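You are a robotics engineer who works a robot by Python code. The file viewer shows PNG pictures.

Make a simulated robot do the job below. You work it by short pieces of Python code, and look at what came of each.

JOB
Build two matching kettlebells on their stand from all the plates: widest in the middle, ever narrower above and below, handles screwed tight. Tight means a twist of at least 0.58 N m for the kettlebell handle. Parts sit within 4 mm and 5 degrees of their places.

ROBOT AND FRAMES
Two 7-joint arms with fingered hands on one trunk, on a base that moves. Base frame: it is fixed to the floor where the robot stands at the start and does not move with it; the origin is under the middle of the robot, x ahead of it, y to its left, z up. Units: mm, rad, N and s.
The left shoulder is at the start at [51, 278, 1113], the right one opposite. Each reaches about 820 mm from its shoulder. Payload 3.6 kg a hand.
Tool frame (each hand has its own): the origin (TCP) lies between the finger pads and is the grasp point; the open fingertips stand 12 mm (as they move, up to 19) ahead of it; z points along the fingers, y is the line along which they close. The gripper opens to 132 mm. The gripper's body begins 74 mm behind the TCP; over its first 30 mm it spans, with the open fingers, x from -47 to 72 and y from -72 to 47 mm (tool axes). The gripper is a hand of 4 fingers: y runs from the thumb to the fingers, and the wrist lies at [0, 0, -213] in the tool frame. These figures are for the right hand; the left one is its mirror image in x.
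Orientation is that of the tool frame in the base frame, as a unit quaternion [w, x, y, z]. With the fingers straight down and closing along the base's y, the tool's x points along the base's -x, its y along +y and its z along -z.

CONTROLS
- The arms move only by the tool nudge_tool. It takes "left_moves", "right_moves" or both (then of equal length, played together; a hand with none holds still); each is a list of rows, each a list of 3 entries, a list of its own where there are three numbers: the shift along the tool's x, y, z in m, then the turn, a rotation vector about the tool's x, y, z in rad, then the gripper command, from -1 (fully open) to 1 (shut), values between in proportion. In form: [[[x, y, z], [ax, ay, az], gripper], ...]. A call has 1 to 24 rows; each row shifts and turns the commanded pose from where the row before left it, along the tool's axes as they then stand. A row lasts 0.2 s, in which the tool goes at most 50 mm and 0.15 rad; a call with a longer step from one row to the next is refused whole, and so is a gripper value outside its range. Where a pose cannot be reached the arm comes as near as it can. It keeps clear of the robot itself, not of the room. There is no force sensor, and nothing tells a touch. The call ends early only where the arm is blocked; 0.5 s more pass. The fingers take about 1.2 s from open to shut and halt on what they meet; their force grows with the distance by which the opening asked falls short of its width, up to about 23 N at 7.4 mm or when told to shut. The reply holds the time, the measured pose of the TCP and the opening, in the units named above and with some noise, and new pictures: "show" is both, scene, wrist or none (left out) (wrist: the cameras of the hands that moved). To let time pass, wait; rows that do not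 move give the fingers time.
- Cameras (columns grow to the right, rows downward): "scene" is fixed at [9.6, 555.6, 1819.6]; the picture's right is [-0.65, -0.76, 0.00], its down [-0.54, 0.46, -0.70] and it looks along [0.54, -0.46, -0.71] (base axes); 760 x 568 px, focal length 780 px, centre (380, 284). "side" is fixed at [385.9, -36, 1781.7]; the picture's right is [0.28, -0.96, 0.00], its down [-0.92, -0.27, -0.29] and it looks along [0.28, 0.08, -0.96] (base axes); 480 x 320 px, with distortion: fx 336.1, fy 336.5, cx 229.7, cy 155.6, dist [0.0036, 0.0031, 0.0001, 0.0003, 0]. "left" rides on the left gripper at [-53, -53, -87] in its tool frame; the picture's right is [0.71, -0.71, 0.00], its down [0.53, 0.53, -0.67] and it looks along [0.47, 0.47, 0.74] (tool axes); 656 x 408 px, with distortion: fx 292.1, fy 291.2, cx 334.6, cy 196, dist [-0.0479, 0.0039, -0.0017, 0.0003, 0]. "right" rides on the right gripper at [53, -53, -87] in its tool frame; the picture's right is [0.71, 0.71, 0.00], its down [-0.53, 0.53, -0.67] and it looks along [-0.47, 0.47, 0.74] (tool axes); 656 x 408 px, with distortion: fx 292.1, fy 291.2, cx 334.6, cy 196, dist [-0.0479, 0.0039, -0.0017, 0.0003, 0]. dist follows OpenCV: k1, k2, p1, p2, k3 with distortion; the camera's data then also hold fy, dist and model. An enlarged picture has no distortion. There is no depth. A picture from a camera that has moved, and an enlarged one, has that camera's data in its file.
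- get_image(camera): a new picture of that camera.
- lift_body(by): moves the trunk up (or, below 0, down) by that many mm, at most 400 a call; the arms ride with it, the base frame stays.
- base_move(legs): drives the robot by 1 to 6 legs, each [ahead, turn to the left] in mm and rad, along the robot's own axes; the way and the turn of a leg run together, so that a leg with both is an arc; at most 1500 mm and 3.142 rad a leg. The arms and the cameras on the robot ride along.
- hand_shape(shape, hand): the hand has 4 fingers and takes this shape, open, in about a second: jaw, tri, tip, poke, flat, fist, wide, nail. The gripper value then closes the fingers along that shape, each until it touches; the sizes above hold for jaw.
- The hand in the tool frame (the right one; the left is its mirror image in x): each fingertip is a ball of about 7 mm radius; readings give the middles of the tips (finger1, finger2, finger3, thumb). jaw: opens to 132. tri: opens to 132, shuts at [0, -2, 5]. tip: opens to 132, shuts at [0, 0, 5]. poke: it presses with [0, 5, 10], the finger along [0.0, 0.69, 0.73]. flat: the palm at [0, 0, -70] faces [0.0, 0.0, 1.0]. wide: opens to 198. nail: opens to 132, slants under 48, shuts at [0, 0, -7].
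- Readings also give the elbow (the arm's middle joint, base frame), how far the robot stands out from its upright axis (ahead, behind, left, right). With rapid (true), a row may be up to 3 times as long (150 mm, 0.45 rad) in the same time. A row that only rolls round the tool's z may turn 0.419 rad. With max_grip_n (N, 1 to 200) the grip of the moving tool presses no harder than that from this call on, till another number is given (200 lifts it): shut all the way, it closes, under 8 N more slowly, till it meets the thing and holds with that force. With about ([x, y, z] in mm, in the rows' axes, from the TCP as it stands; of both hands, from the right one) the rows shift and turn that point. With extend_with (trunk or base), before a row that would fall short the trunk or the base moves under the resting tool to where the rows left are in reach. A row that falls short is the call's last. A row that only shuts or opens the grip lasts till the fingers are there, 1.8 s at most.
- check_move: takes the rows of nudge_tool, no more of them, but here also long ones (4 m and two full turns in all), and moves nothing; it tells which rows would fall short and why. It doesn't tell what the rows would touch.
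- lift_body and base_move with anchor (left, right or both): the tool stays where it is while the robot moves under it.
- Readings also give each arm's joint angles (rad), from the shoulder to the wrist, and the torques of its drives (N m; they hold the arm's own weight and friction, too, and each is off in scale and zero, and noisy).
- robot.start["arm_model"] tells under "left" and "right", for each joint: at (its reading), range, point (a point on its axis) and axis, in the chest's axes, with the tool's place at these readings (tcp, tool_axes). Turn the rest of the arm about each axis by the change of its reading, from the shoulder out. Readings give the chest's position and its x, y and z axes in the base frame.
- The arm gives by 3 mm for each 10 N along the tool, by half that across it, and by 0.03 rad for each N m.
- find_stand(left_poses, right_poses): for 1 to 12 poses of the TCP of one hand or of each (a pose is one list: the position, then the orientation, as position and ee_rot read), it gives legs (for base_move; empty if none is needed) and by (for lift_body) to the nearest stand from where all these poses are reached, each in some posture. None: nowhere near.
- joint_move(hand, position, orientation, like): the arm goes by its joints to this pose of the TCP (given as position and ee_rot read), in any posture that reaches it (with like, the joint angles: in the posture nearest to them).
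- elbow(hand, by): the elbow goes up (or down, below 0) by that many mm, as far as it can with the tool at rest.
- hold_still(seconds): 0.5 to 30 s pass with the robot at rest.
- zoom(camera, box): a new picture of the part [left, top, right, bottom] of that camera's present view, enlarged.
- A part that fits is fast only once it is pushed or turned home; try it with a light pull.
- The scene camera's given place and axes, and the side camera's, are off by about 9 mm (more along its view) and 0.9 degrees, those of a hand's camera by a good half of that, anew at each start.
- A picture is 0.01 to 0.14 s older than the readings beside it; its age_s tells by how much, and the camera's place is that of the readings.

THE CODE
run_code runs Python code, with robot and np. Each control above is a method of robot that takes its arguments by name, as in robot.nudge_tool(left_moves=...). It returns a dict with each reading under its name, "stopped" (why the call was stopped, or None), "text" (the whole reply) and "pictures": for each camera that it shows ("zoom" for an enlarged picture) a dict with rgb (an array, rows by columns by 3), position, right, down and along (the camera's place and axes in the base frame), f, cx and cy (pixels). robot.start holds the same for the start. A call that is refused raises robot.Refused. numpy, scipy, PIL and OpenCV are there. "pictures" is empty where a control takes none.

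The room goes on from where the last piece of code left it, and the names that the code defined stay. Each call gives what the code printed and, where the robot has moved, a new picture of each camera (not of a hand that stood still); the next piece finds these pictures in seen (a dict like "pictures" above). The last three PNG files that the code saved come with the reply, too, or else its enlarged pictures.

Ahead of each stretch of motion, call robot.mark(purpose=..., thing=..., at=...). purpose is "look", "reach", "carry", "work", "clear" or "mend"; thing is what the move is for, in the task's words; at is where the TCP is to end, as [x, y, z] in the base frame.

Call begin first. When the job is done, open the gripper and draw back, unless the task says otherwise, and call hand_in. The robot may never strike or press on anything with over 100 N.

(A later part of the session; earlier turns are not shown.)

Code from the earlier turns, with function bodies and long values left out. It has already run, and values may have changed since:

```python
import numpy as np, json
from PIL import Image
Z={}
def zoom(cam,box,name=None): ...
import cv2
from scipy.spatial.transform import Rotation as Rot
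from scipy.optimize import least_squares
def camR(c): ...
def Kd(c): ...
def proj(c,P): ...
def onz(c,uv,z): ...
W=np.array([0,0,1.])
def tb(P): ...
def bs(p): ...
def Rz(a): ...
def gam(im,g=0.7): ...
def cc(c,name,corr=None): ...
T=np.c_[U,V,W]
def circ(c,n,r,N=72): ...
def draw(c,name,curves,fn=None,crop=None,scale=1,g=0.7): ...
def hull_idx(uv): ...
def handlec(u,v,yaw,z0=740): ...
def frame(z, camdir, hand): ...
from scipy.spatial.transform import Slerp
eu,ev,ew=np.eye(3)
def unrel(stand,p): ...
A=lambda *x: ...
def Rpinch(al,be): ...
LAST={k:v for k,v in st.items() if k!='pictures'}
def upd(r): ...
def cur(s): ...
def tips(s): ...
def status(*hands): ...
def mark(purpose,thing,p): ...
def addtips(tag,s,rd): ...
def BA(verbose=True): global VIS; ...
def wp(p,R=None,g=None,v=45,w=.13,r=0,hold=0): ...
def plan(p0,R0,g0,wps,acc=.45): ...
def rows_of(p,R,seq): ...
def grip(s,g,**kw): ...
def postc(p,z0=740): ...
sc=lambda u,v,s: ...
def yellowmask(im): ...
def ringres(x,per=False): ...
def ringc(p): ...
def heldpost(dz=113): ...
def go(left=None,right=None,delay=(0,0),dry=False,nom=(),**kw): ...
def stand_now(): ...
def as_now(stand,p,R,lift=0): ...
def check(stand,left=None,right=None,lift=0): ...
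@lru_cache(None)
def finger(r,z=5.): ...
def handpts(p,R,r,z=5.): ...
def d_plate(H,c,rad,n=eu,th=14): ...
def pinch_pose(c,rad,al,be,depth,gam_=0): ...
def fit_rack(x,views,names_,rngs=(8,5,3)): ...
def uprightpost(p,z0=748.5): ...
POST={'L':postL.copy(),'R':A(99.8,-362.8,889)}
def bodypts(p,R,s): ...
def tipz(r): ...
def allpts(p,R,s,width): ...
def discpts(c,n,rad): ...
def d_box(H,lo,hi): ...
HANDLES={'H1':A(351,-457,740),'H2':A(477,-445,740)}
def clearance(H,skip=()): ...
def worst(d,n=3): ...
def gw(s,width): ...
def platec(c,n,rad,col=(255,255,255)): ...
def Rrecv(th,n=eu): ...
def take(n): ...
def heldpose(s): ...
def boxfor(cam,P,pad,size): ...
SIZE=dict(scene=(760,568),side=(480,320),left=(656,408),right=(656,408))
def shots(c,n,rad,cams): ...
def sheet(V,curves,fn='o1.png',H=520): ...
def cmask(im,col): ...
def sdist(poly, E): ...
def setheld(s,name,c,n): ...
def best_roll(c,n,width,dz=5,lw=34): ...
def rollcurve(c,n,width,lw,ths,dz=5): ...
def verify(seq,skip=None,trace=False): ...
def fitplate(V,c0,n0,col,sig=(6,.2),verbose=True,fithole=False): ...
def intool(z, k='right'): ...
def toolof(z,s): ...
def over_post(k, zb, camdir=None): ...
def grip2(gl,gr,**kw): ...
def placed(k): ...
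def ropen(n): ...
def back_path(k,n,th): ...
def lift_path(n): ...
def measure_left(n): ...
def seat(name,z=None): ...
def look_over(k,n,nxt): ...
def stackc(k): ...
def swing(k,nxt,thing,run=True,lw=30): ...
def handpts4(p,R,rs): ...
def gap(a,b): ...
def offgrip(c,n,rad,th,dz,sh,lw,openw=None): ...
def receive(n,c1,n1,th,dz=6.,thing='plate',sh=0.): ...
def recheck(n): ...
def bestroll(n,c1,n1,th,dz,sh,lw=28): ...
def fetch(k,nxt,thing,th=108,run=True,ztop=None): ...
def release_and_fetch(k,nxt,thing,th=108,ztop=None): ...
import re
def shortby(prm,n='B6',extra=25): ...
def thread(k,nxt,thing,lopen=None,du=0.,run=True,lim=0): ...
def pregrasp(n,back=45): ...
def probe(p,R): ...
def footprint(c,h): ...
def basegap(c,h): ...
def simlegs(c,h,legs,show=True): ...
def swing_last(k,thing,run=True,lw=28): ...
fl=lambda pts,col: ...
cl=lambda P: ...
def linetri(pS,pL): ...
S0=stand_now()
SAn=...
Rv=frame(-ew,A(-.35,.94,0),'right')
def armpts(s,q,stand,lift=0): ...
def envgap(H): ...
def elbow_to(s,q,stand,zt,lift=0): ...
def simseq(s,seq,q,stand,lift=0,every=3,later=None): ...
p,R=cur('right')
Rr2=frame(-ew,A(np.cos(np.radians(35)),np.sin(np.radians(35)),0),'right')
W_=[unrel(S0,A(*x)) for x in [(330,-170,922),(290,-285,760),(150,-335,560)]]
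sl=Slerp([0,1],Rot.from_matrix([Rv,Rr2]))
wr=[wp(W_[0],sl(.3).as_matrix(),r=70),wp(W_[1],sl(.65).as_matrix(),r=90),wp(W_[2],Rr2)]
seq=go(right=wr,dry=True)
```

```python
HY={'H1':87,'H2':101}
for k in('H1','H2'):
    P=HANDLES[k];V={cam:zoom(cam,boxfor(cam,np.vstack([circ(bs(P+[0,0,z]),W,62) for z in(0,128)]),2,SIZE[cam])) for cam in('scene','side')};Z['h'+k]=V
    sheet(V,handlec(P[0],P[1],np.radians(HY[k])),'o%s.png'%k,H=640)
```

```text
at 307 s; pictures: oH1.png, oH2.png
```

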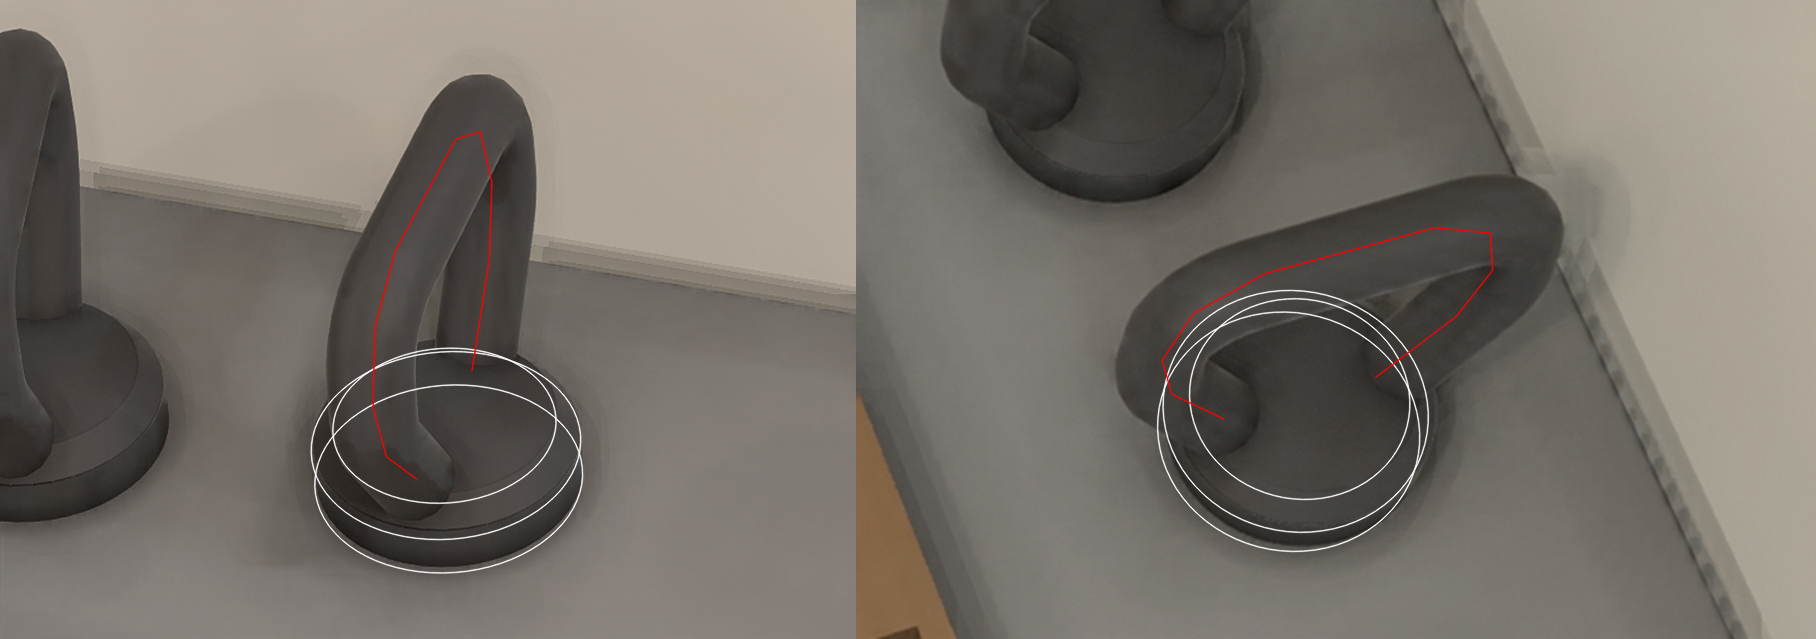

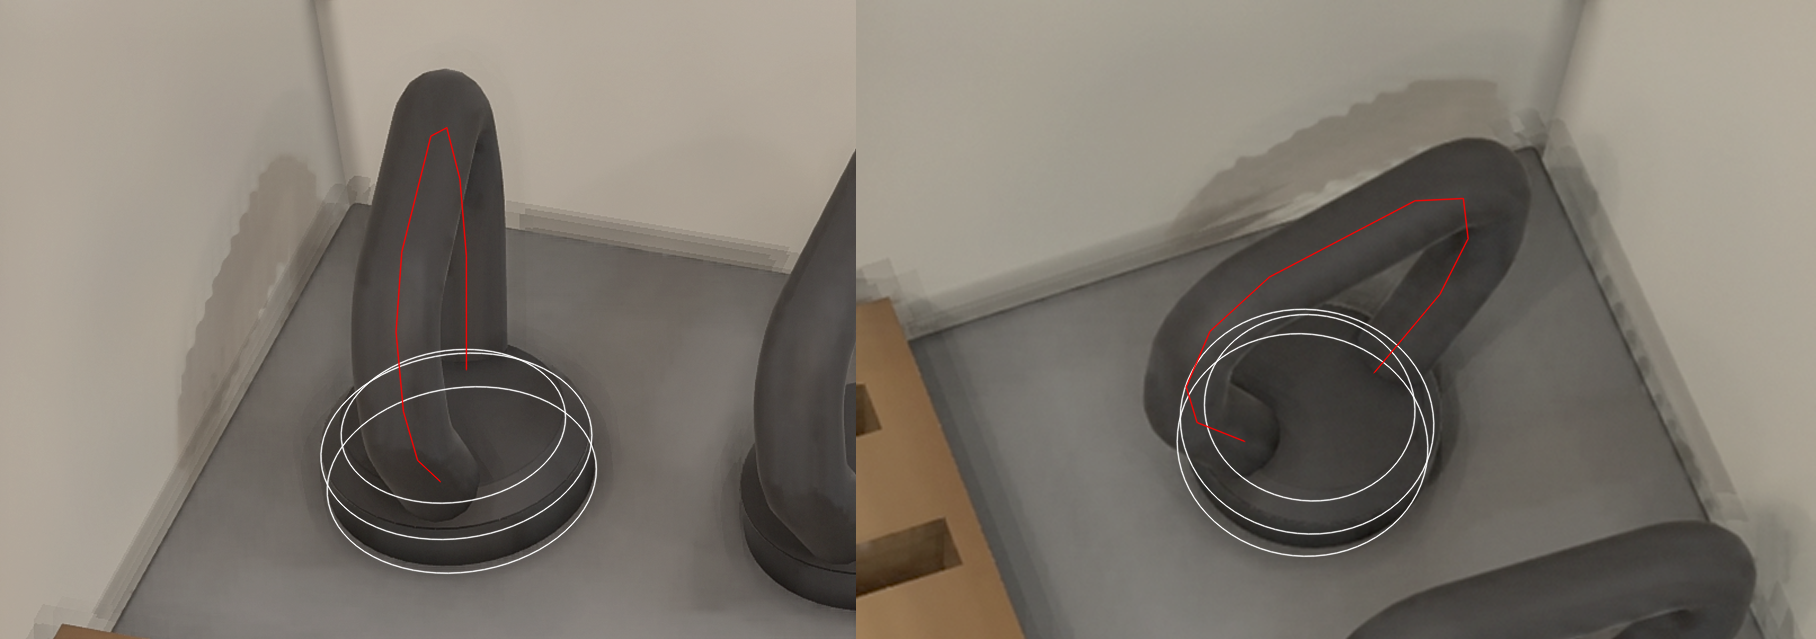

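```python
print([ (k,type(v).__name__) for k,v in Z.items()])
ims=[]
for k,cam in (('rH','right'),('Mr3','right'),('rLtop','right')):
    z=Z[k];c=cc(z,cam);P=np.vstack([circ(bs(HANDLES[h_]+[0,0,zz]),W,65) for zz in(0,128) for h_ in HANDLES]);uv=proj(c,P);lo=np.maximum(uv.min(0),0);hi=np.minimum(uv.max(0),z['rgb'].shape[1::-1]);print(k,z['rgb'].shape,lo,hi,tb(c['position']))
    s=560/(hi[1]-lo[1]);im=draw(z,cam,sum([handlec(*HANDLES[h_][:2],np.radians(HY[h_])) for h_ in HANDLES],[]),crop=(*lo,*hi),scale=s,g=.6);ims.append(im[:555])
Image.fromarray(np.hstack(ims)).save('o1.png')
```

```text
[('s1', 'dict'), ('s2', 'dict'), ('s3', 'dict'), ('c1', 'dict'), ('c2', 'dict'), ('r1', 'dict'), ('z1', 'dict'), ('z2', 'dict'), ('z3', 'dict'), ('hR', 'dict'), ('floor', 'dict'), ('hR2', 'dict'), ('fl2', 'dict'), ('l2', 'dict'), ('r2', 'dict'), ('Ms', 'dict'), ('Mc', 'dict'), ('Mr', 'dict'), ('rfull', 'dict'), ('lfull', 'dict'), ('Mr2', 'dict'), ('Ms2', 'dict'), ('Mc2', 'dict'), ('Mr3', 'dict'), ('c3', 'dict'), ('s4', 'dict'), ('t', 'dict'), ('t2', 'dict'), ('t3', 'dict'), ('rH', 'dict'), ('Ml4', 'dict'), ('Lback', 'dict'), ('strut_side', 'dict'), ('strut_left', 'dict'), ('rLtop', 'dict'), ('stL', 'dict'), ('stR', 'dict'), ('hH1', 'dict'), ('hH2', 'dict')]
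rH (1000, 1080, 3) [254.63  21.86] [ 981.13 1000.  ] [ 171.2  -489.74  993.46]
Mr3 (1155, 1400, 3) [109.07 325.03] [ 751.97 1155.  ] [ 179.97 -392.35 1003.28]
rLtop (412, 656, 3) [364.89 271.71] [525.61 383.  ] [  72.48  -45.83 1004.46]
at 307 s; pictures: o1.png
```

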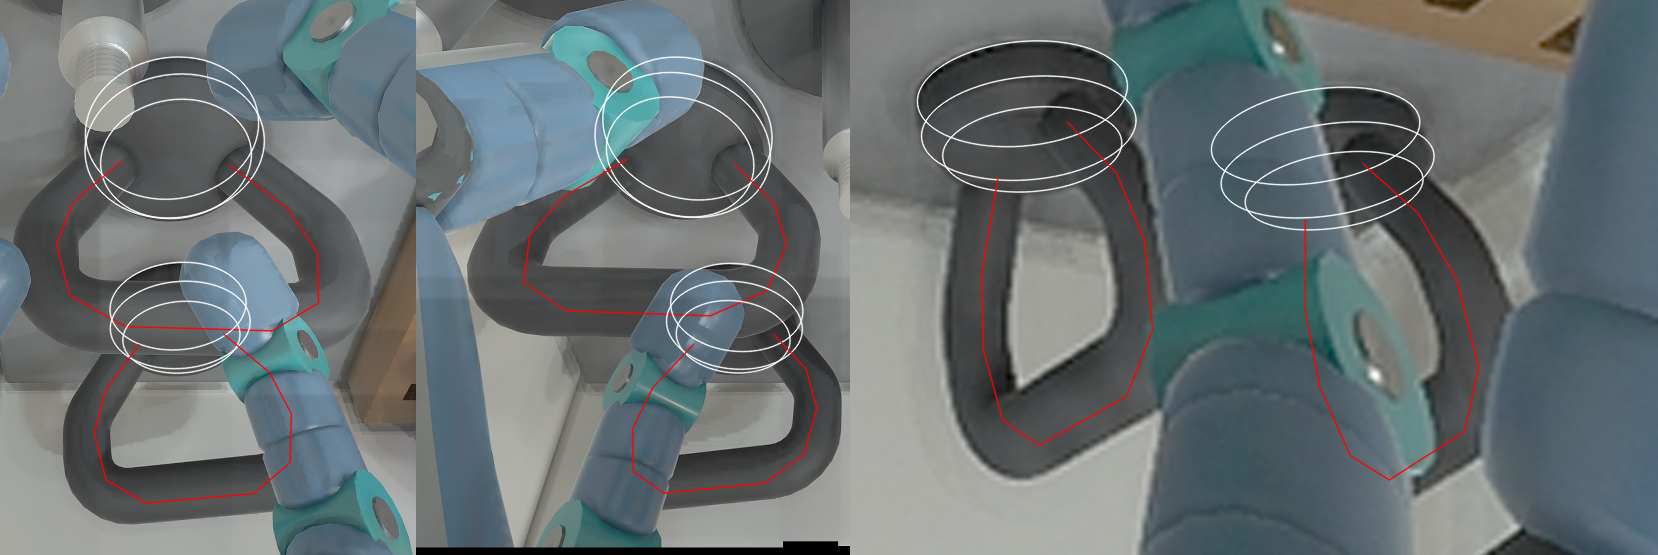

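```python
from scipy.ndimage import map_coordinates, gaussian_filter
HS=dict(rc=39.,h1=16.,r2=33.,h2=22.,a0=26.,a1=50.,z1=62.,a2=52.,z2=92.,a3=36.,z3=110.,rt=11.5,rb=12.5)
def hprims(c,Rh,S=None):
    S=S or HS;pts=[(S['a0'],S['h2'],S['rt']),(S['a1'],S['z1'],S['rt']),(S['a2'],S['z2'],S['rt']),(S['a3'],S['z3'],S['rb'])];pts=pts+[(-a,z,r) for a,z,r in pts[::-1]]
    P=np.array([c+Rh@[a,0,z] for a,z,r in pts]);r=np.array([x[2] for x in pts]);t=np.linspace(0,2*np.pi,48,endpoint=False)
    cap=np.vstack([c+np.c_[rr*np.cos(t),rr*np.sin(t),0*t+z]@Rh.T for rr,z in((S['rc'],0),(S['rc'],S['h1']),(S['r2'],S['h2']))])
    return P,r,cap
def tcam(cam): # camera in the table frame
    return tb(cam['position']),camR(cam)@T
def rays(cam,uv):
    K,d=Kd(cam);n=cv2.undistortPoints(np.array(uv,float).reshape(-1,1,2),K,d).reshape(-1,2);v=np.c_[n,np.ones(len(n))]@tcam(cam)[1];return v/np.linalg.norm(v,axis=1)[:,None]
def hdist(cam,uv,v,c,Rh,S=None):
    P,r,cap=hprims(c,Rh,S);o=tcam(cam)[0];best=np.full(len(v),1e9)
    for i in range(len(P)-1):
        a=P[i]-o;b=P[i+1]-P[i];ap=a-v*(v@a)[:,None];bp=b-v*(v@b)[:,None];t=np.clip(-(ap*bp).sum(1)/np.maximum((bp*bp).sum(1),1e-9),0,1)
        best=np.minimum(best,np.linalg.norm(ap+bp*t[:,None],axis=1)-(r[i]+(r[i+1]-r[i])*t))
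    q=proj(cam,bs(cap));s=cam['f']/((bs(c)-cam['position'])@cam['along'])
    return np.minimum(best,sdist(q[hull_idx(q)],uv)/s)
def hmask(cam,shape,c,Rh,S=None,ss=1):
    P,r,cap=hprims(c,Rh,S);m=np.zeros(shape[:2],np.uint8);g=np.random.RandomState(0).randn(500,3);g/=np.linalg.norm(g,axis=1)[:,None]
    for X in [cap]+[np.vstack([P[i]+g*r[i],P[i+1]+g*r[i+1]]) for i in range(len(P)-1)]:
        X=bs(X);X=X[(X-cam['position'])@cam['along']>10]
        if len(X)>3: q=np.clip(proj(cam,X),-5000,5000);cv2.fillConvexPoly(m,np.round(q[hull_idx(q)]*16).astype(np.int32),255,cv2.LINE_8,4)
    return m
def hedges(z,cam,c,Rh,rng,S=None,thr=1.5):
    im=z['rgb'].astype(float);G=gaussian_filter(np.log(im.mean(2)+8),1.)*100;m=hmask(cam,G.shape,c,Rh,S);ms=gaussian_filter(m.astype(float),3)
    cs,_=cv2.findContours(m,cv2.RETR_LIST,cv2.CHAIN_APPROX_NONE);E=np.vstack([x[:,0] for x in cs])[::3];E=E[(E[:,0]>4)&(E[:,1]>4)&(E[:,0]<G.shape[1]-5)&(E[:,1]<G.shape[0]-5)]
    gy,gx=np.gradient(ms);N=-np.c_[gx[E[:,1],E[:,0]],gy[E[:,1],E[:,0]]];N/=np.linalg.norm(N,axis=1)[:,None]+1e-9
    s=cam['f']/((bs(c+Rh@[0,0,60])-cam['position'])@cam['along']);ts=np.arange(-rng*s,rng*s+.01,.25);Q=E[:,None,:]+N[:,None,:]*ts[None,:,None]
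    pr=map_coordinates(G,[Q[...,1],Q[...,0]],order=1,mode='nearest');d=np.gradient(pr,.25,axis=1);k=d.argmax(1);i=np.arange(len(E));ok=(d[i,k]>thr)&(k>1)&(k<len(ts)-2)
    Pin=Q[i,k]-N*2.5;col=np.stack([map_coordinates(im[...,j],[Pin[:,1],Pin[:,0]],order=1,mode='nearest') for j in range(3)],1);ok&=(col.max(1)-col.min(1)<.22*col.mean(1)+4)&(col.mean(1)<95)
    return Q[i,k][ok]
def hdraw(z,name,poses,H=560,crop=None,E=None,S=None,g=.6):
    cam=cc(z,name);im=gam(z['rgb'],g).copy();sc_=H/((crop[3]-crop[1]) if crop is not None else im.shape[0]);im=cv2.resize(im,None,fx=sc_,fy=sc_,interpolation=cv2.INTER_CUBIC)
    c2=dict(cam);c2['f']=cam['f']*sc_;c2['cx']=(cam['cx']+.5)*sc_-.5;c2['cy']=(cam['cy']+.5)*sc_-.5
    if 'fy' in c2 and c2['fy']: c2['fy']=cam['fy']*sc_
    for c,Rh in poses:
        cs,_=cv2.findContours(hmask(c2,im.shape,c,Rh,S),cv2.RETR_LIST,cv2.CHAIN_APPROX_NONE);cv2.drawContours(im,cs,-1,(255,255,0),1)
    if E is not None:
        for e in (E+.5)*sc_-.5: cv2.circle(im,(int(e[0]),int(e[1])),1,(255,0,0),-1)
    if crop is not None: im=im[int(crop[1]*sc_):int(crop[3]*sc_),int(crop[0]*sc_):int(crop[2]*sc_)]
    return im[:H-2]
OBS=[('H1',Z['hH1']['scene'],'scene'),('H1',Z['hH1']['side'],'side'),('H2',Z['hH2']['scene'],'scene'),('H2',Z['hH2']['side'],'side'),('H1',Z['rH'],'right'),('H2',Z['rH'],'right'),('H1',Z['Mr3'],'right'),('H2',Z['Mr3'],'right')]
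keys=list(HS);x=np.r_[[351.5,-459,87,477,-447,101,741],[HS[k] for k in keys]];x0=x.copy()
def un(x): S=dict(zip(keys,x[7:]));return {'H1':(A(x[0],x[1],x[6]),Rz(np.radians(x[2]))),'H2':(A(x[3],x[4],x[6]),Rz(np.radians(x[5])))},S
for rng,fs in((5,1.5),(3.5,1.),(2.5,.5),(1.8,.4)):
    Ps,S=un(x);D=[]
    for h_,z,nm in OBS: cam=cc(z,nm);E=hedges(z,cam,*Ps[h_],rng,S);D.append((h_,cam,E,rays(cam,E),.6 if nm=='right' else 1))
    def res(x): Ps,S=un(x);return np.concatenate([w*hdist(cam,E,v,*Ps[h_],S) for h_,cam,E,v,w in D]+[(x-x0)/8])
    x=least_squares(res,x,loss='cauchy',f_scale=fs,max_nfev=15).x
print(x[:7].round(1),{k:round(v,1) for k,v in un(x)[1].items()})
Ps,S=un(x)
Image.fromarray(np.vstack([np.hstack([hdraw(z,nm,[Ps[h_]],420,E=d[2],S=S) for (h_,z,nm),d in list(zip(OBS,D))[i:i+2]]) for i in(0,2)])).save('o1.png')
Image.fromarray(np.hstack([hdraw(Z[k],'right',list(Ps.values()),700,crop=cr,S=S) for k,cr in(('rH',(254,22,981,1000)),('Mr3',(109,325,752,1155)))])).save('o2.png')
```

```text
[ 351.1 -458.6   87.8  477.8 -447.   101.8  740.5] {'rc': np.float64(39.7), 'h1': np.float64(14.9), 'r2': np.float64(34.1), 'h2': np.float64(22.4), 'a0': np.float64(27.7), 'a1': np.float64(52.9), 'z1': np.float64(65.2), 'a2': np.float64(51.5), 'z2': np.float64(95.9), 'a3': np.float64(37.5), 'z3': np.float64(107.7), 'rt': np.float64(12.2), 'rb': np.float64(12.3)}
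at 307 s; pictures: o1.png, o2.png
```

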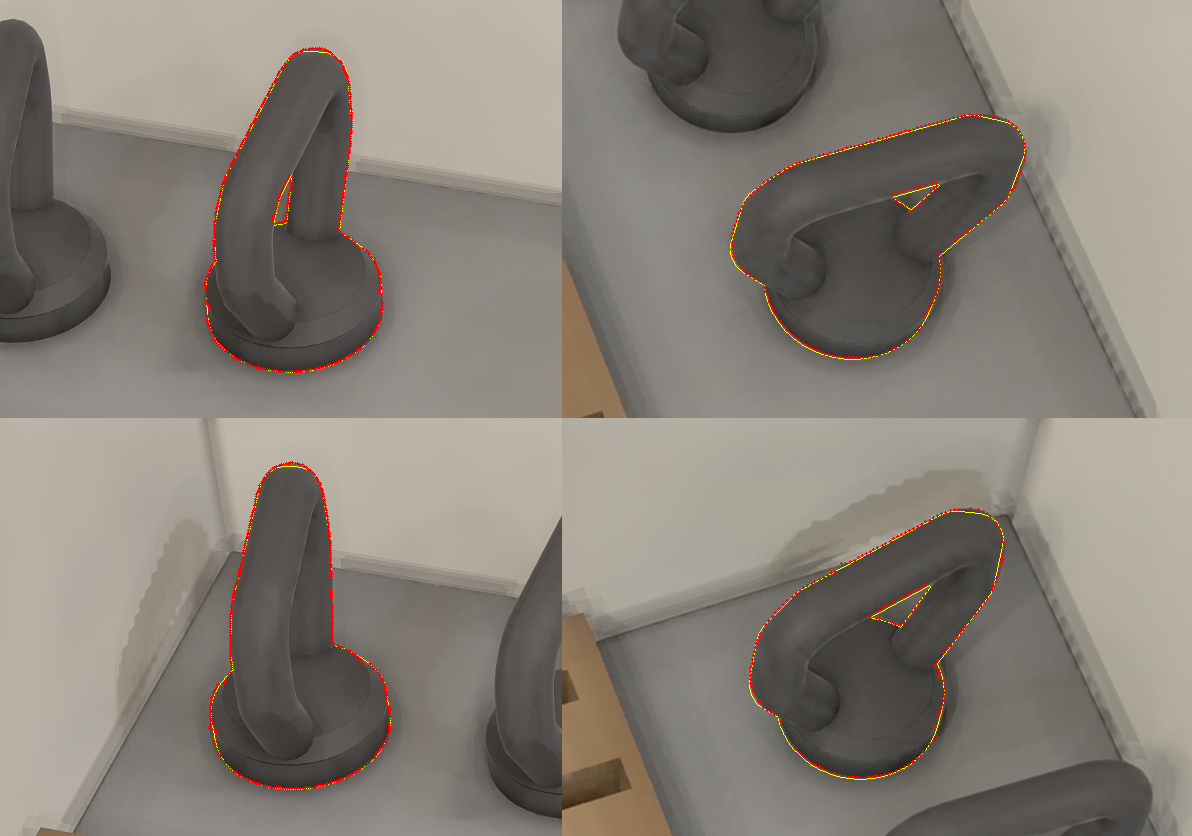

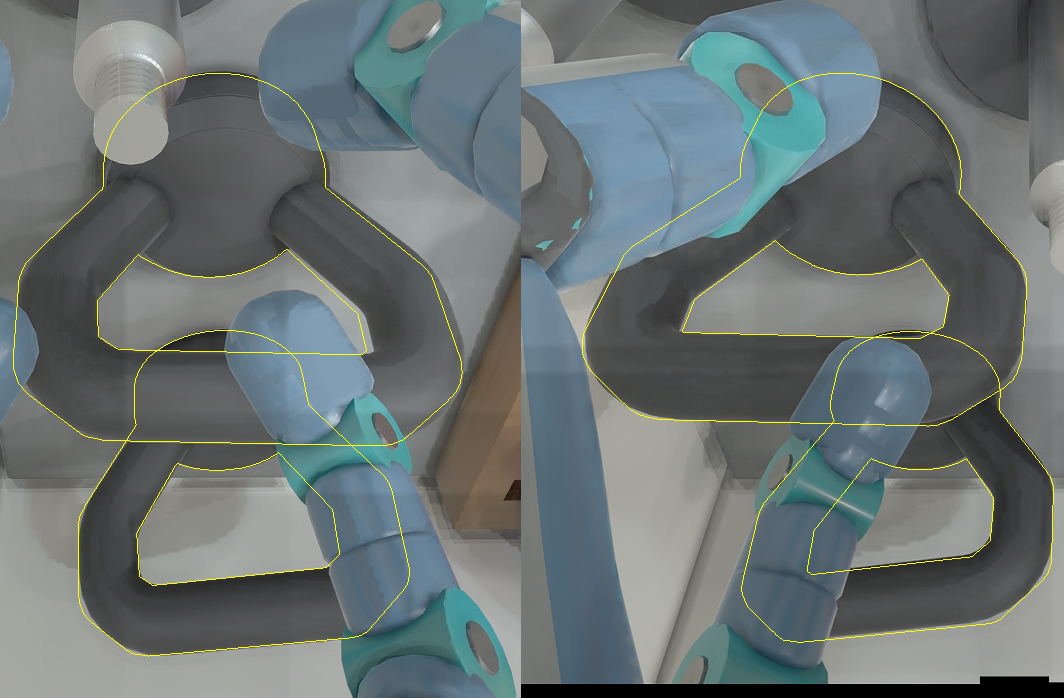

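```python
HS.update({k:float(v) for k,v in un(x)[1].items()});HP=dict(un(x)[0])
for k in HP: HANDLES[k]=A(HP[k][0][0],HP[k][0][1],740)
box_=lambda z:[(bs(np.vstack([np.linspace([557,415,z],[-125,415,z],30),np.linspace([-125,415,z],[-125,900,z],20)])),col) for z,col in((z,(255,0,0)),)]
cs=box_(0)+box_(900)+[(bs(np.linspace([-125,415,0],[-125,415,900],10)),(255,0,0))]
st=robot.start['pictures'];print(st.keys())
V={'side':robot.get_image(camera='side')['pictures']['side']};sheet(V,cs,'o1.png',H=640)
sheet({k:st[k] for k in ('left','side','scene')},cs,'o2.png',H=480)
```

```text
dict_keys(['scene', 'right', 'left', 'side'])
at 307 s; pictures: o1.png, o2.png
```

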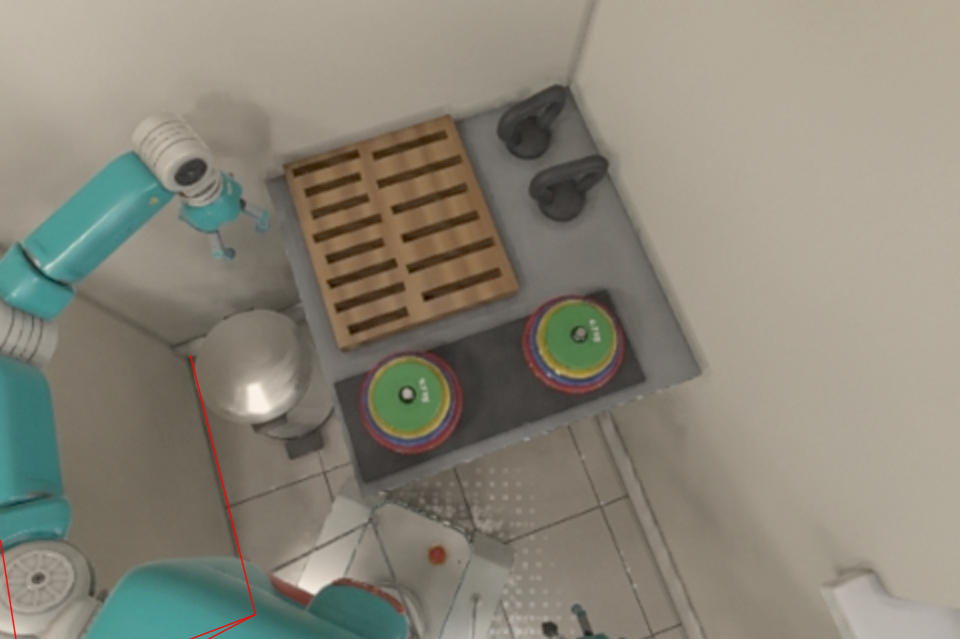

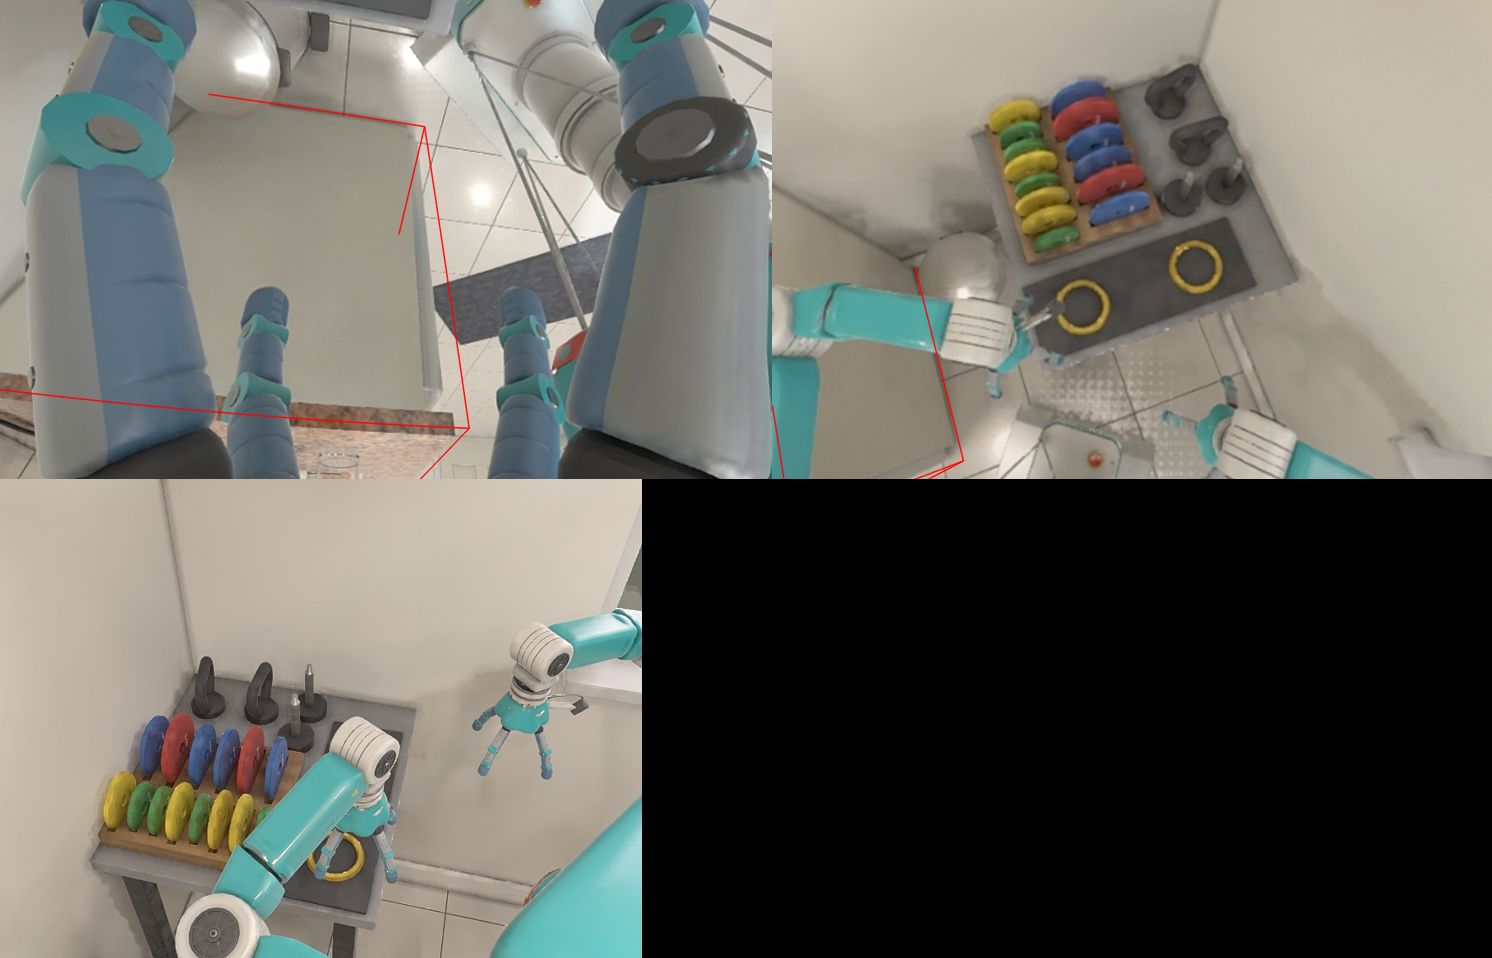

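```python
cL0=cc(st['left'],'left');s_=480/408
for uv in ((333,470),(333,455),(455,433),(30,420),(465,470)): print(uv,tb(onz(cL0,np.array(uv)/s_,900)).round())
im=gam(st['left']['rgb'],.8)[330:408,0:460];Image.fromarray(cv2.resize(im,None,fx=3.5,fy=3.5,interpolation=cv2.INTER_CUBIC)).save('o1.png')
qL=np.array(LAST['left_joint angles'])
def sweep(legs,lift):
    c,h=stand_now();Tc=c+55*np.array([np.cos(np.radians(h)),np.sin(np.radians(h))]);mv=[]
    for a,t in legs:
        for i in range(12):
            hm=h+t/24;Tc=Tc+a/12*np.array([np.cos(np.radians(hm)),np.sin(np.radians(hm))]);h+=t/12;c=Tc-55*np.array([np.cos(np.radians(h)),np.sin(np.radians(h))])
            H,pt,Rt,el=armpts('left',qL,(c,h),lift);j=np.argmax(H[:,1]+H[:,3]);mv.append((H[j,1]+H[j,3],H[j,0],H[j,2]-H[j,3],d_box(H,[-125,415,0],[600,1200,900]).min(),min(clearance(H).values())))
    mv=np.array(mv);print(legs,'max v,u,underside',mv[mv[:,0].argmax(),:3].round(),'to counter',mv[:,3].min().round(),'others',mv[:,4].min().round())
for legs in ([(-150,8),(0,-36),(330,0)],[(-175,0),(0,-28),(360,0)],[(-200,-8),(0,-20),(390,0)]):
    sweep(legs,110);SAn,ext=simlegs(*stand_now(),legs);print('max v',ext[...,1].max().round(),'min u',ext[...,0].min().round())
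```

```text
(333, 470) [ 44. 677. 900.]
(333, 455) [ 48. 577. 900.]
(455, 433) [-113.  439.  900.]
(30, 420) [485. 528. 900.]
(465, 470) [-192.  640.  900.]
[(-150, 8), (0, -36), (330, 0)] max v,u,underside [ 534.  138. 1075.] to counter 132.0 others 54.0
(-150, 8) -> [-353.  185.] -34.2 {'leg1': 27, 'leg2': 343, 'cab': 88, 'wall': 331, 'bin': 115} left shoulder [-156.  386. 1114.]
(0, -36) -> [-326.  206.] -70.2 {'leg1': 93, 'leg2': 465, 'cab': 42, 'wall': 421, 'bin': 222} left shoulder [ -48.  253. 1114.]
(330, 0) -> [-215. -105.] -70.2 {'leg1': 30, 'leg2': 193, 'cab': 42, 'wall': 145, 'bin': 260} left shoulder [  63.  -58. 1114.]
max v 533.0 min u -687.0
[(-175, 0), (0, -28), (360, 0)] max v,u,underside [ 494.  165. 1075.] to counter 175.0 others 51.0
(-175, 0) -> [-360.  216.] -42.2 {'leg1': 27, 'leg2': 344, 'cab': 88, 'wall': 331, 'bin': 116} left shoulder [-137.  388. 1114.]
(0, -28) -> [-338.  231.] -70.2 {'leg1': 119, 'leg2': 517, 'cab': 45, 'wall': 446, 'bin': 234} left shoulder [ -60.  278. 1114.]
(360, 0) -> [-216. -108.] -70.2 {'leg1': 32, 'leg2': 190, 'cab': 45, 'wall': 141, 'bin': 263} left shoulder [  62.  -61. 1114.]
max v 558.0 min u -696.0
[(-200, -8), (0, -20), (390, 0)] max v,u,underside [ 460. -119. 1148.] to counter 177.0 others 50.0
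(-200, -8) -> [-363.  248.] -50.2 {'leg1': 27, 'leg2': 346, 'cab': 72, 'wall': 332, 'bin': 116} left shoulder [-118.  387. 1114.]
(0, -20) -> [-347.  257.] -70.2 {'leg1': 145, 'leg2': 569, 'cab': 44, 'wall': 476, 'bin': 245} left shoulder [ -69.  304. 1114.]
(390, 0) -> [-215. -110.] -70.2 {'leg1': 32, 'leg2': 188, 'cab': 44, 'wall': 140, 'bin': 262} left shoulder [  63.  -63. 1114.]
max v 585.0 min u -694.0
at 307 s; pictures: o1.png
```

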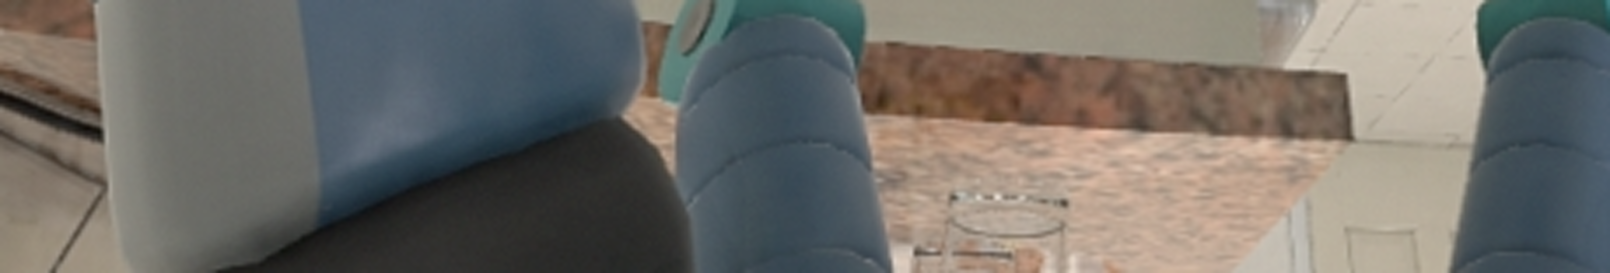

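```python
mat_=[tb(onz(cL0,np.array(uv)/s_,0)).round() for uv in ((435,290),(605,235),(460,345))];print('floor mat',mat_)
assert min(m[1] for m in mat_)>600
mark('reach','kettlebell handle',A(351,-458,970))
upd(robot.lift_body(by=110));status()
r=upd(robot.base_move(legs=[[-175,0],[0,float(np.radians(-28))]]));status();print(r['text'][:200])
for legs in ([(360,0)],): SAn,ext=simlegs(*stand_now(),legs)
```

```text
floor mat [array([-369., 1246.,    0.]), array([-1000.,   766.,     0.]), array([-650., 1745.,    0.])]
left p [427.2  53.5 968.9] z [0.003, 0.003, -1.0] w 65.2 elbow [ 290.  309. 1164.] q [ 0.99  1.09 -0.82  1.4  -1.76  1.65  0.84]
   tips [[-38.9, -0.6, 4.8], [-0.6, 38.9, 5.4], [39.5, 0.3, 4.9], [0.0, -39.4, 5.7]] tq [14.58, 7.52, 5.48, 1.22, 0.11, 0.09, -0.04]
right p [-343.1 -251.6  669. ] z [0.003, 0.001, -1.0] w 110.5 elbow [-606. -261. 1006.] q [-0.26  0.92 -0.74  2.08  0.43 -1.22  1.84]
   tips [[60.0, 0.0, 5.6], [-0.5, 62.7, 6.3], [-61.0, 0.8, 5.3], [0.4, -61.6, 4.7]] tq [0.28, 7.46, 0.76, 3.75, -0.18, 0.14, 0.12]
t 309.3 stopped None base [-230.75   98.27] -42.3 chest [126.6, 37.4, 1206.6]
left p [ 217.2 -130.5  969.6] z [0.004, -0.002, -1.0] w 65.2 elbow [ 219.  159. 1169.] q [ 0.99  1.09 -0.82  1.4  -1.76  1.65  0.84]
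   tips [[-38.9, -0.6, 4.8], [-0.6, 38.9, 5.4], [40.1, 0.2, 4.6], [0.0, -39.4, 5.7]] tq [14.57, 6.57, 5.16, 0.62, 0.02, -0.01, -0.12]
right p [-608.1  -39.1  669.5] z [0.003, 0.0, -1.0] w 110.5 elbow [-843.   74. 1008.] q [-0.27  0.92 -0.74  2.08  0.43 -1.22  1.84]
   tips [[60.0, 0.0, 5.6], [-0.5, 62.7, 6.3], [-61.0, 0.8, 5.3], [0.4, -61.6, 4.7]] tq [0.63, 6.93, 0.82, 3.3, -0.08, 0.19, 0.04]
t 312.5 stopped None base [-349.85  220.66] -70.2 chest [-37.6, 69.4, 1206.2]
clock: 312.5
left_position: [620.3, 116.0, 969.6]
left_ee_rot: [0.002, -0.626, 0.78, -0.001]
left_grip_width: 65.2
left_shape: jaw
left_fingertips: [[-38.9, -0.6, 4.8], [-0.6, 38.9, 5.4], [40.1, 0.2, 
(360, 0) -> [-228. -118.] -70.2 {'leg1': 46, 'leg2': 185, 'cab': 59, 'wall': 131, 'bin': 277} left shoulder [  50.  -71. 1114.]
at 313 s; pictures: scene, right, left, side
```

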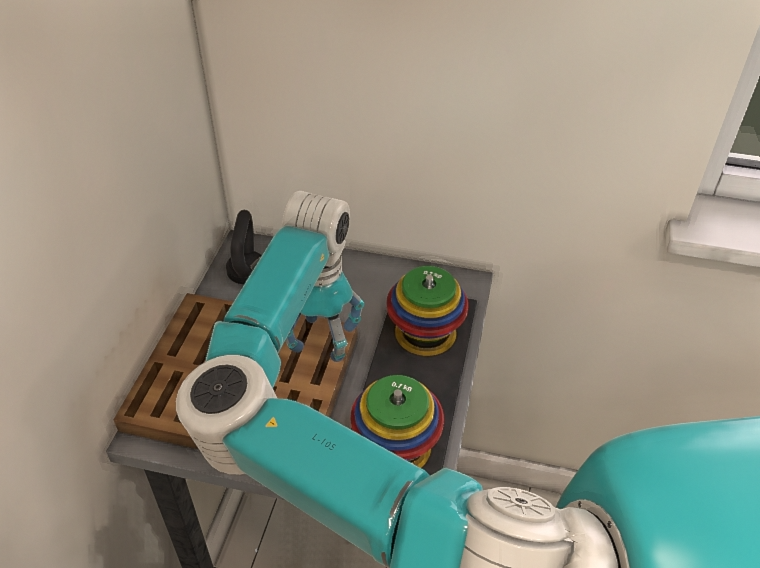

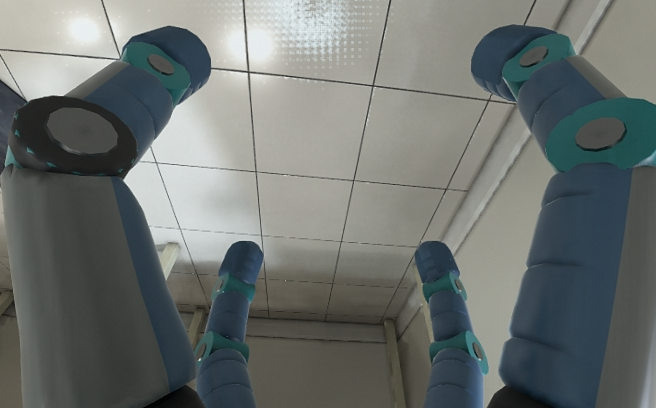

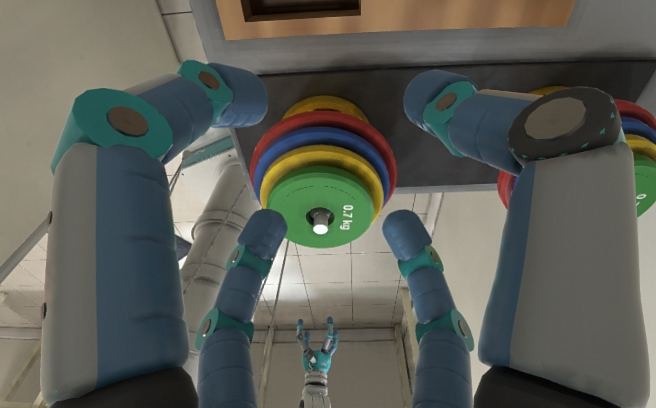

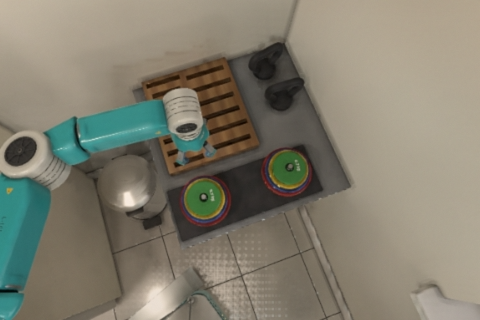

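```python
LIFT=110;CH0=A(*(Rz(-LAST['robot x, y, heading'][2])@(np.array(LAST['chest position'])-np.r_[LAST['robot x, y, heading'][:2],0])))-[0,0,LIFT];print(CH0,np.array(LAST['chest axes']))
CR0=Rz(-LAST['robot x, y, heading'][2])@np.array(LAST['chest axes']).T;print(CR0)
qL=np.array(LAST['left_joint angles']);qR=np.array(LAST['right_joint angles']);print(armpts('left',qL,stand_now(),LIFT)[1],cur('left')[0])
RH2=frame(-ew,Rz(np.radians(101.8+90))@eu,'left');pl,Rl=cur('left')
for legs in ([(360,0)],[(365,2)],[(370,3)],[(380,4)],[(0,2),(370,-1)],[(0,2),(365,-2)]):
    Sx,_=simlegs(*stand_now(),legs);H,pt,Rt,el=armpts('left',qL,Sx,LIFT);Hr=armpts('right',qR,Sx,LIFT)[0]
    p2,R2=as_now(Sx,A(477.8,-447,848)+30*A(.74,-.67,0),RH2);t=robot.check_move(left_moves=rows_of(pl,Rl,[(as_now(Sx,A(420,-400,980),RH2)[0],R2,0),(p2,R2,0)]))['text'].split('fingertips')[0];m=re.search(r'short by ([\d.]+) mm',t)
    print('    hand',pt.round(),envgap(H)[:1],envgap(Hr)[:1],'H2 margin',30-float(m.group(1)) if m else '>30','rod',unrel(Sx,A(115,145,700)).round())
```

```text
[   7.22    2.91 1096.2 ] [[ 0.82 -0.57 -0.01]
 [ 0.57  0.82 -0.  ]
 [ 0.01 -0.01  1.  ]]
[[ 1.   -0.    0.01]
 [ 0.    1.    0.  ]
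 [-0.01 -0.    1.  ]]
[ 215.84 -129.81  971.76] [ 217.24 -130.51  969.6 ]
(360, 0) -> [-228. -118.] -70.2 {'leg1': 46, 'leg2': 185, 'cab': 59, 'wall': 131, 'bin': 277} left shoulder [  52.  -66. 1113.]
    hand [ 338. -468.  972.] [('rightwall', 38.7)] [('sill', 105.2)] H2 margin 8.0 rod [ -52. -177.  700.]
(365, 2) -> [-222. -121.] -68.2 {'leg1': 41, 'leg2': 184, 'cab': 60, 'wall': 124, 'bin': 274} left shoulder [  56.  -60. 1113.]
    hand [ 356. -452.  972.] [('rightwall', 56.8)] [('sill', 93.2)] H2 margin 6.0 rod [ -45. -174.  700.]
(370, 3) -> [-218. -125.] -67.2 {'leg1': 38, 'leg2': 180, 'cab': 60, 'wall': 118, 'bin': 272} left shoulder [  59.  -59. 1113.]
    hand [ 365. -445.  972.] [('rightwall', 63.0)] [('sill', 85.0)] H2 margin 8.0 rod [ -40. -175.  700.]
(380, 4) -> [-212. -133.] -66.2 {'leg1': 35, 'leg2': 172, 'cab': 60, 'wall': 108, 'bin': 270} left shoulder [  63.  -62. 1113.]
    hand [ 377. -444.  972.] [('rightwall', 64.8)] [('sill', 72.3)] H2 margin 15.0 rod [ -33. -180.  700.]
(0, 2) -> [-352.  220.] -68.2 {'leg1': 121, 'leg2': 545, 'cab': 60, 'wall': 465, 'bin': 274} left shoulder [ -74.  282. 1113.]
(370, -1) -> [-216. -124.] -69.2 {'leg1': 36, 'leg2': 177, 'cab': 63, 'wall': 123, 'bin': 268} left shoulder [  62.  -68. 1113.]
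    hand [ 356. -465.  972.] [('rightwall', 43.1)] [('sill', 94.4)] H2 margin 19.0 rod [ -40. -180.  700.]
(0, 2) -> [-352.  220.] -68.2 {'leg1': 121, 'leg2': 545, 'cab': 60, 'wall': 465, 'bin': 274} left shoulder [ -74.  282. 1113.]
(365, -2) -> [-220. -120.] -70.2 {'leg1': 38, 'leg2': 180, 'cab': 61, 'wall': 129, 'bin': 269} left shoulder [  60.  -69. 1113.]
    hand [ 346. -471.  972.] [('rightwall', 36.3)] [('sill', 102.7)] H2 margin 18.0 rod [ -45. -179.  700.]
at 313 s; pictures: scene, side
```

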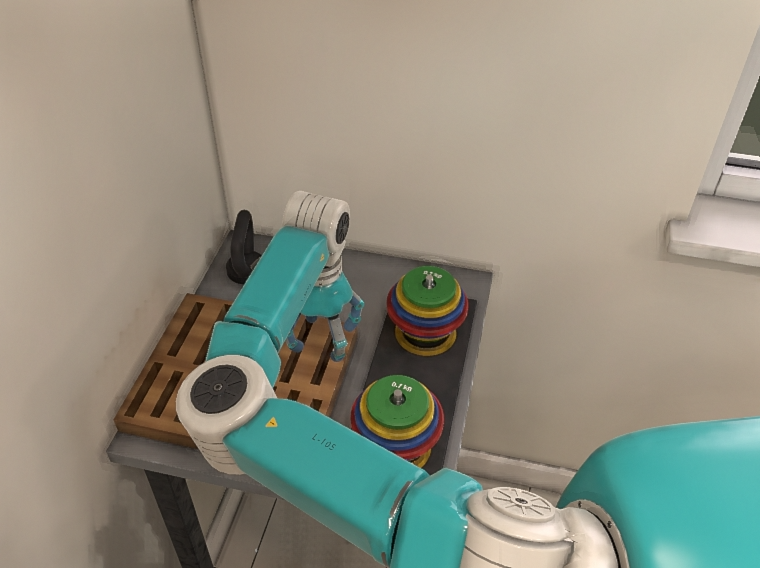

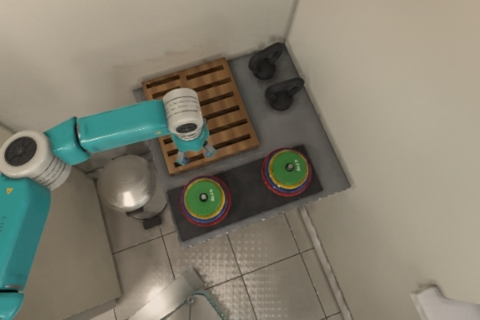

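```python
Z['lL']=zoom('left',[220,80,420,270])
mark('reach','kettlebell handle',A(360,-460,970))
r=upd(robot.base_move(legs=[[376,float(np.radians(2.2))]]));status();print(basegap(*stand_now()))
def fith(V,c0,R0,free=(1,1,1,1,1,1),rngs=((4,1.2),(2.5,.6),(1.6,.4)),sig=(5,.08),verbose=True):
    idx=[i for i in range(6) if free[i]];x=np.zeros(len(idx));piv=c0+R0@[0,0,60]
    def pose(x):
        y=np.zeros(6);y[idx]=x;Q=Rot.from_rotvec(y[3:]).as_matrix();return piv+y[:3]+Q@(c0-piv),Q@R0
    sg=np.array([sig[0]]*3+[sig[1]]*3)[idx]
    for rng,fs in rngs:
        D=[]
        for nm,z in V.items(): cam=cc(z,nm.rstrip('0123456789'));E=hedges(z,cam,*pose(x),rng);D.append((nm,cam,E,rays(cam,E) if len(E) else None))
        D=[d for d in D if len(d[2])>5]
        x=least_squares(lambda x:np.concatenate([hdist(cam,E,v,*pose(x)) for nm,cam,E,v in D]+[x/sg]),x,loss='cauchy',f_scale=fs,x_scale=sg,max_nfev=20).x
    c,Rh=pose(x)
    if verbose: print('cap',c.round(1),'bar',(c+Rh@[0,0,HS['z3']]).round(1),'yaw %.1f'%np.degrees(np.arctan2(Rh[1,0],Rh[0,0])),'tilt',np.degrees(Rh[:2,2]).round(1),{nm:(int((np.abs(hdist(cam,E,v,c,Rh))<.6).sum()),len(E)) for nm,cam,E,v in D})
    return c,Rh,{d[0]:d[2] for d in D}
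def hsheet(V,c,Rh,E=None,fn='o1.png',H=480):
    ims=[hdraw(z,nm.rstrip('0123456789'),[(c,Rh)],H,E=(E or {}).get(nm)) for nm,z in V.items()];rows=[np.hstack(ims[i:i+2]) for i in range(0,len(ims),2)];w=max(r.shape[1] for r in rows)
    Image.fromarray(np.vstack([np.pad(r,((0,0),(0,w-r.shape[1]),(0,0))) for r in rows])).save(fn)
V={'left':zoom('left',[160,0,500,220])};c,Rh,E=fith(V,*HP['H1'],free=(1,1,0,0,0,1));hsheet(V,*HP['H1'],E,H=600);print(HP['H1'][0],toolof(V['left'],'left')[0],cur('left')[0])
```

```text
left p [ 359.  -458.1  969. ] z [0.002, -0.002, -1.0] w 65.2 elbow [ 353. -169. 1164.] q [ 0.99  1.09 -0.82  1.41 -1.76  1.65  0.84]
   tips [[-38.9, -0.6, 4.8], [-0.5, 39.3, 4.7], [40.1, 0.2, 4.6], [0.0, -39.4, 5.7]] tq [14.62, 6.38, 4.98, 0.57, -0.05, -0.03, -0.12]
right p [-467.5 -396.8  669.3] z [-0.001, -0.004, -1.0] w 110.5 elbow [-707. -293. 1008.] q [-0.27  0.92 -0.74  2.08  0.43 -1.22  1.84]
   tips [[60.0, 0.0, 5.6], [-0.5, 62.7, 6.3], [-61.0, 0.8, 5.3], [0.4, -61.6, 4.7]] tq [0.95, 6.84, 1.11, 2.99, -0.05, 0.2, 0.01]
t 315.0 stopped None base [-215.07 -133.06] -68.3 chest [272.7, -138.2, 1205.4]
{'leg1': np.float64(38.77602559350404), 'leg2': np.float64(170.05876806056506), 'cab': np.float64(230.50270127151313), 'wall': np.float64(112.37579036044156), 'bin': np.float64(272.0564932016691)}
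cap [ 353.5 -457.9  740.5] bar [ 353.5 -457.9  848.2] yaw 87.7 tilt [0. 0.] {'left': (152, 188)}
[ 351.13 -458.6   740.53] [ 360.02 -457.27  970.12] [ 359.04 -458.13  969.  ]
at 315 s; pictures: scene, right, left, side, o1.png
```

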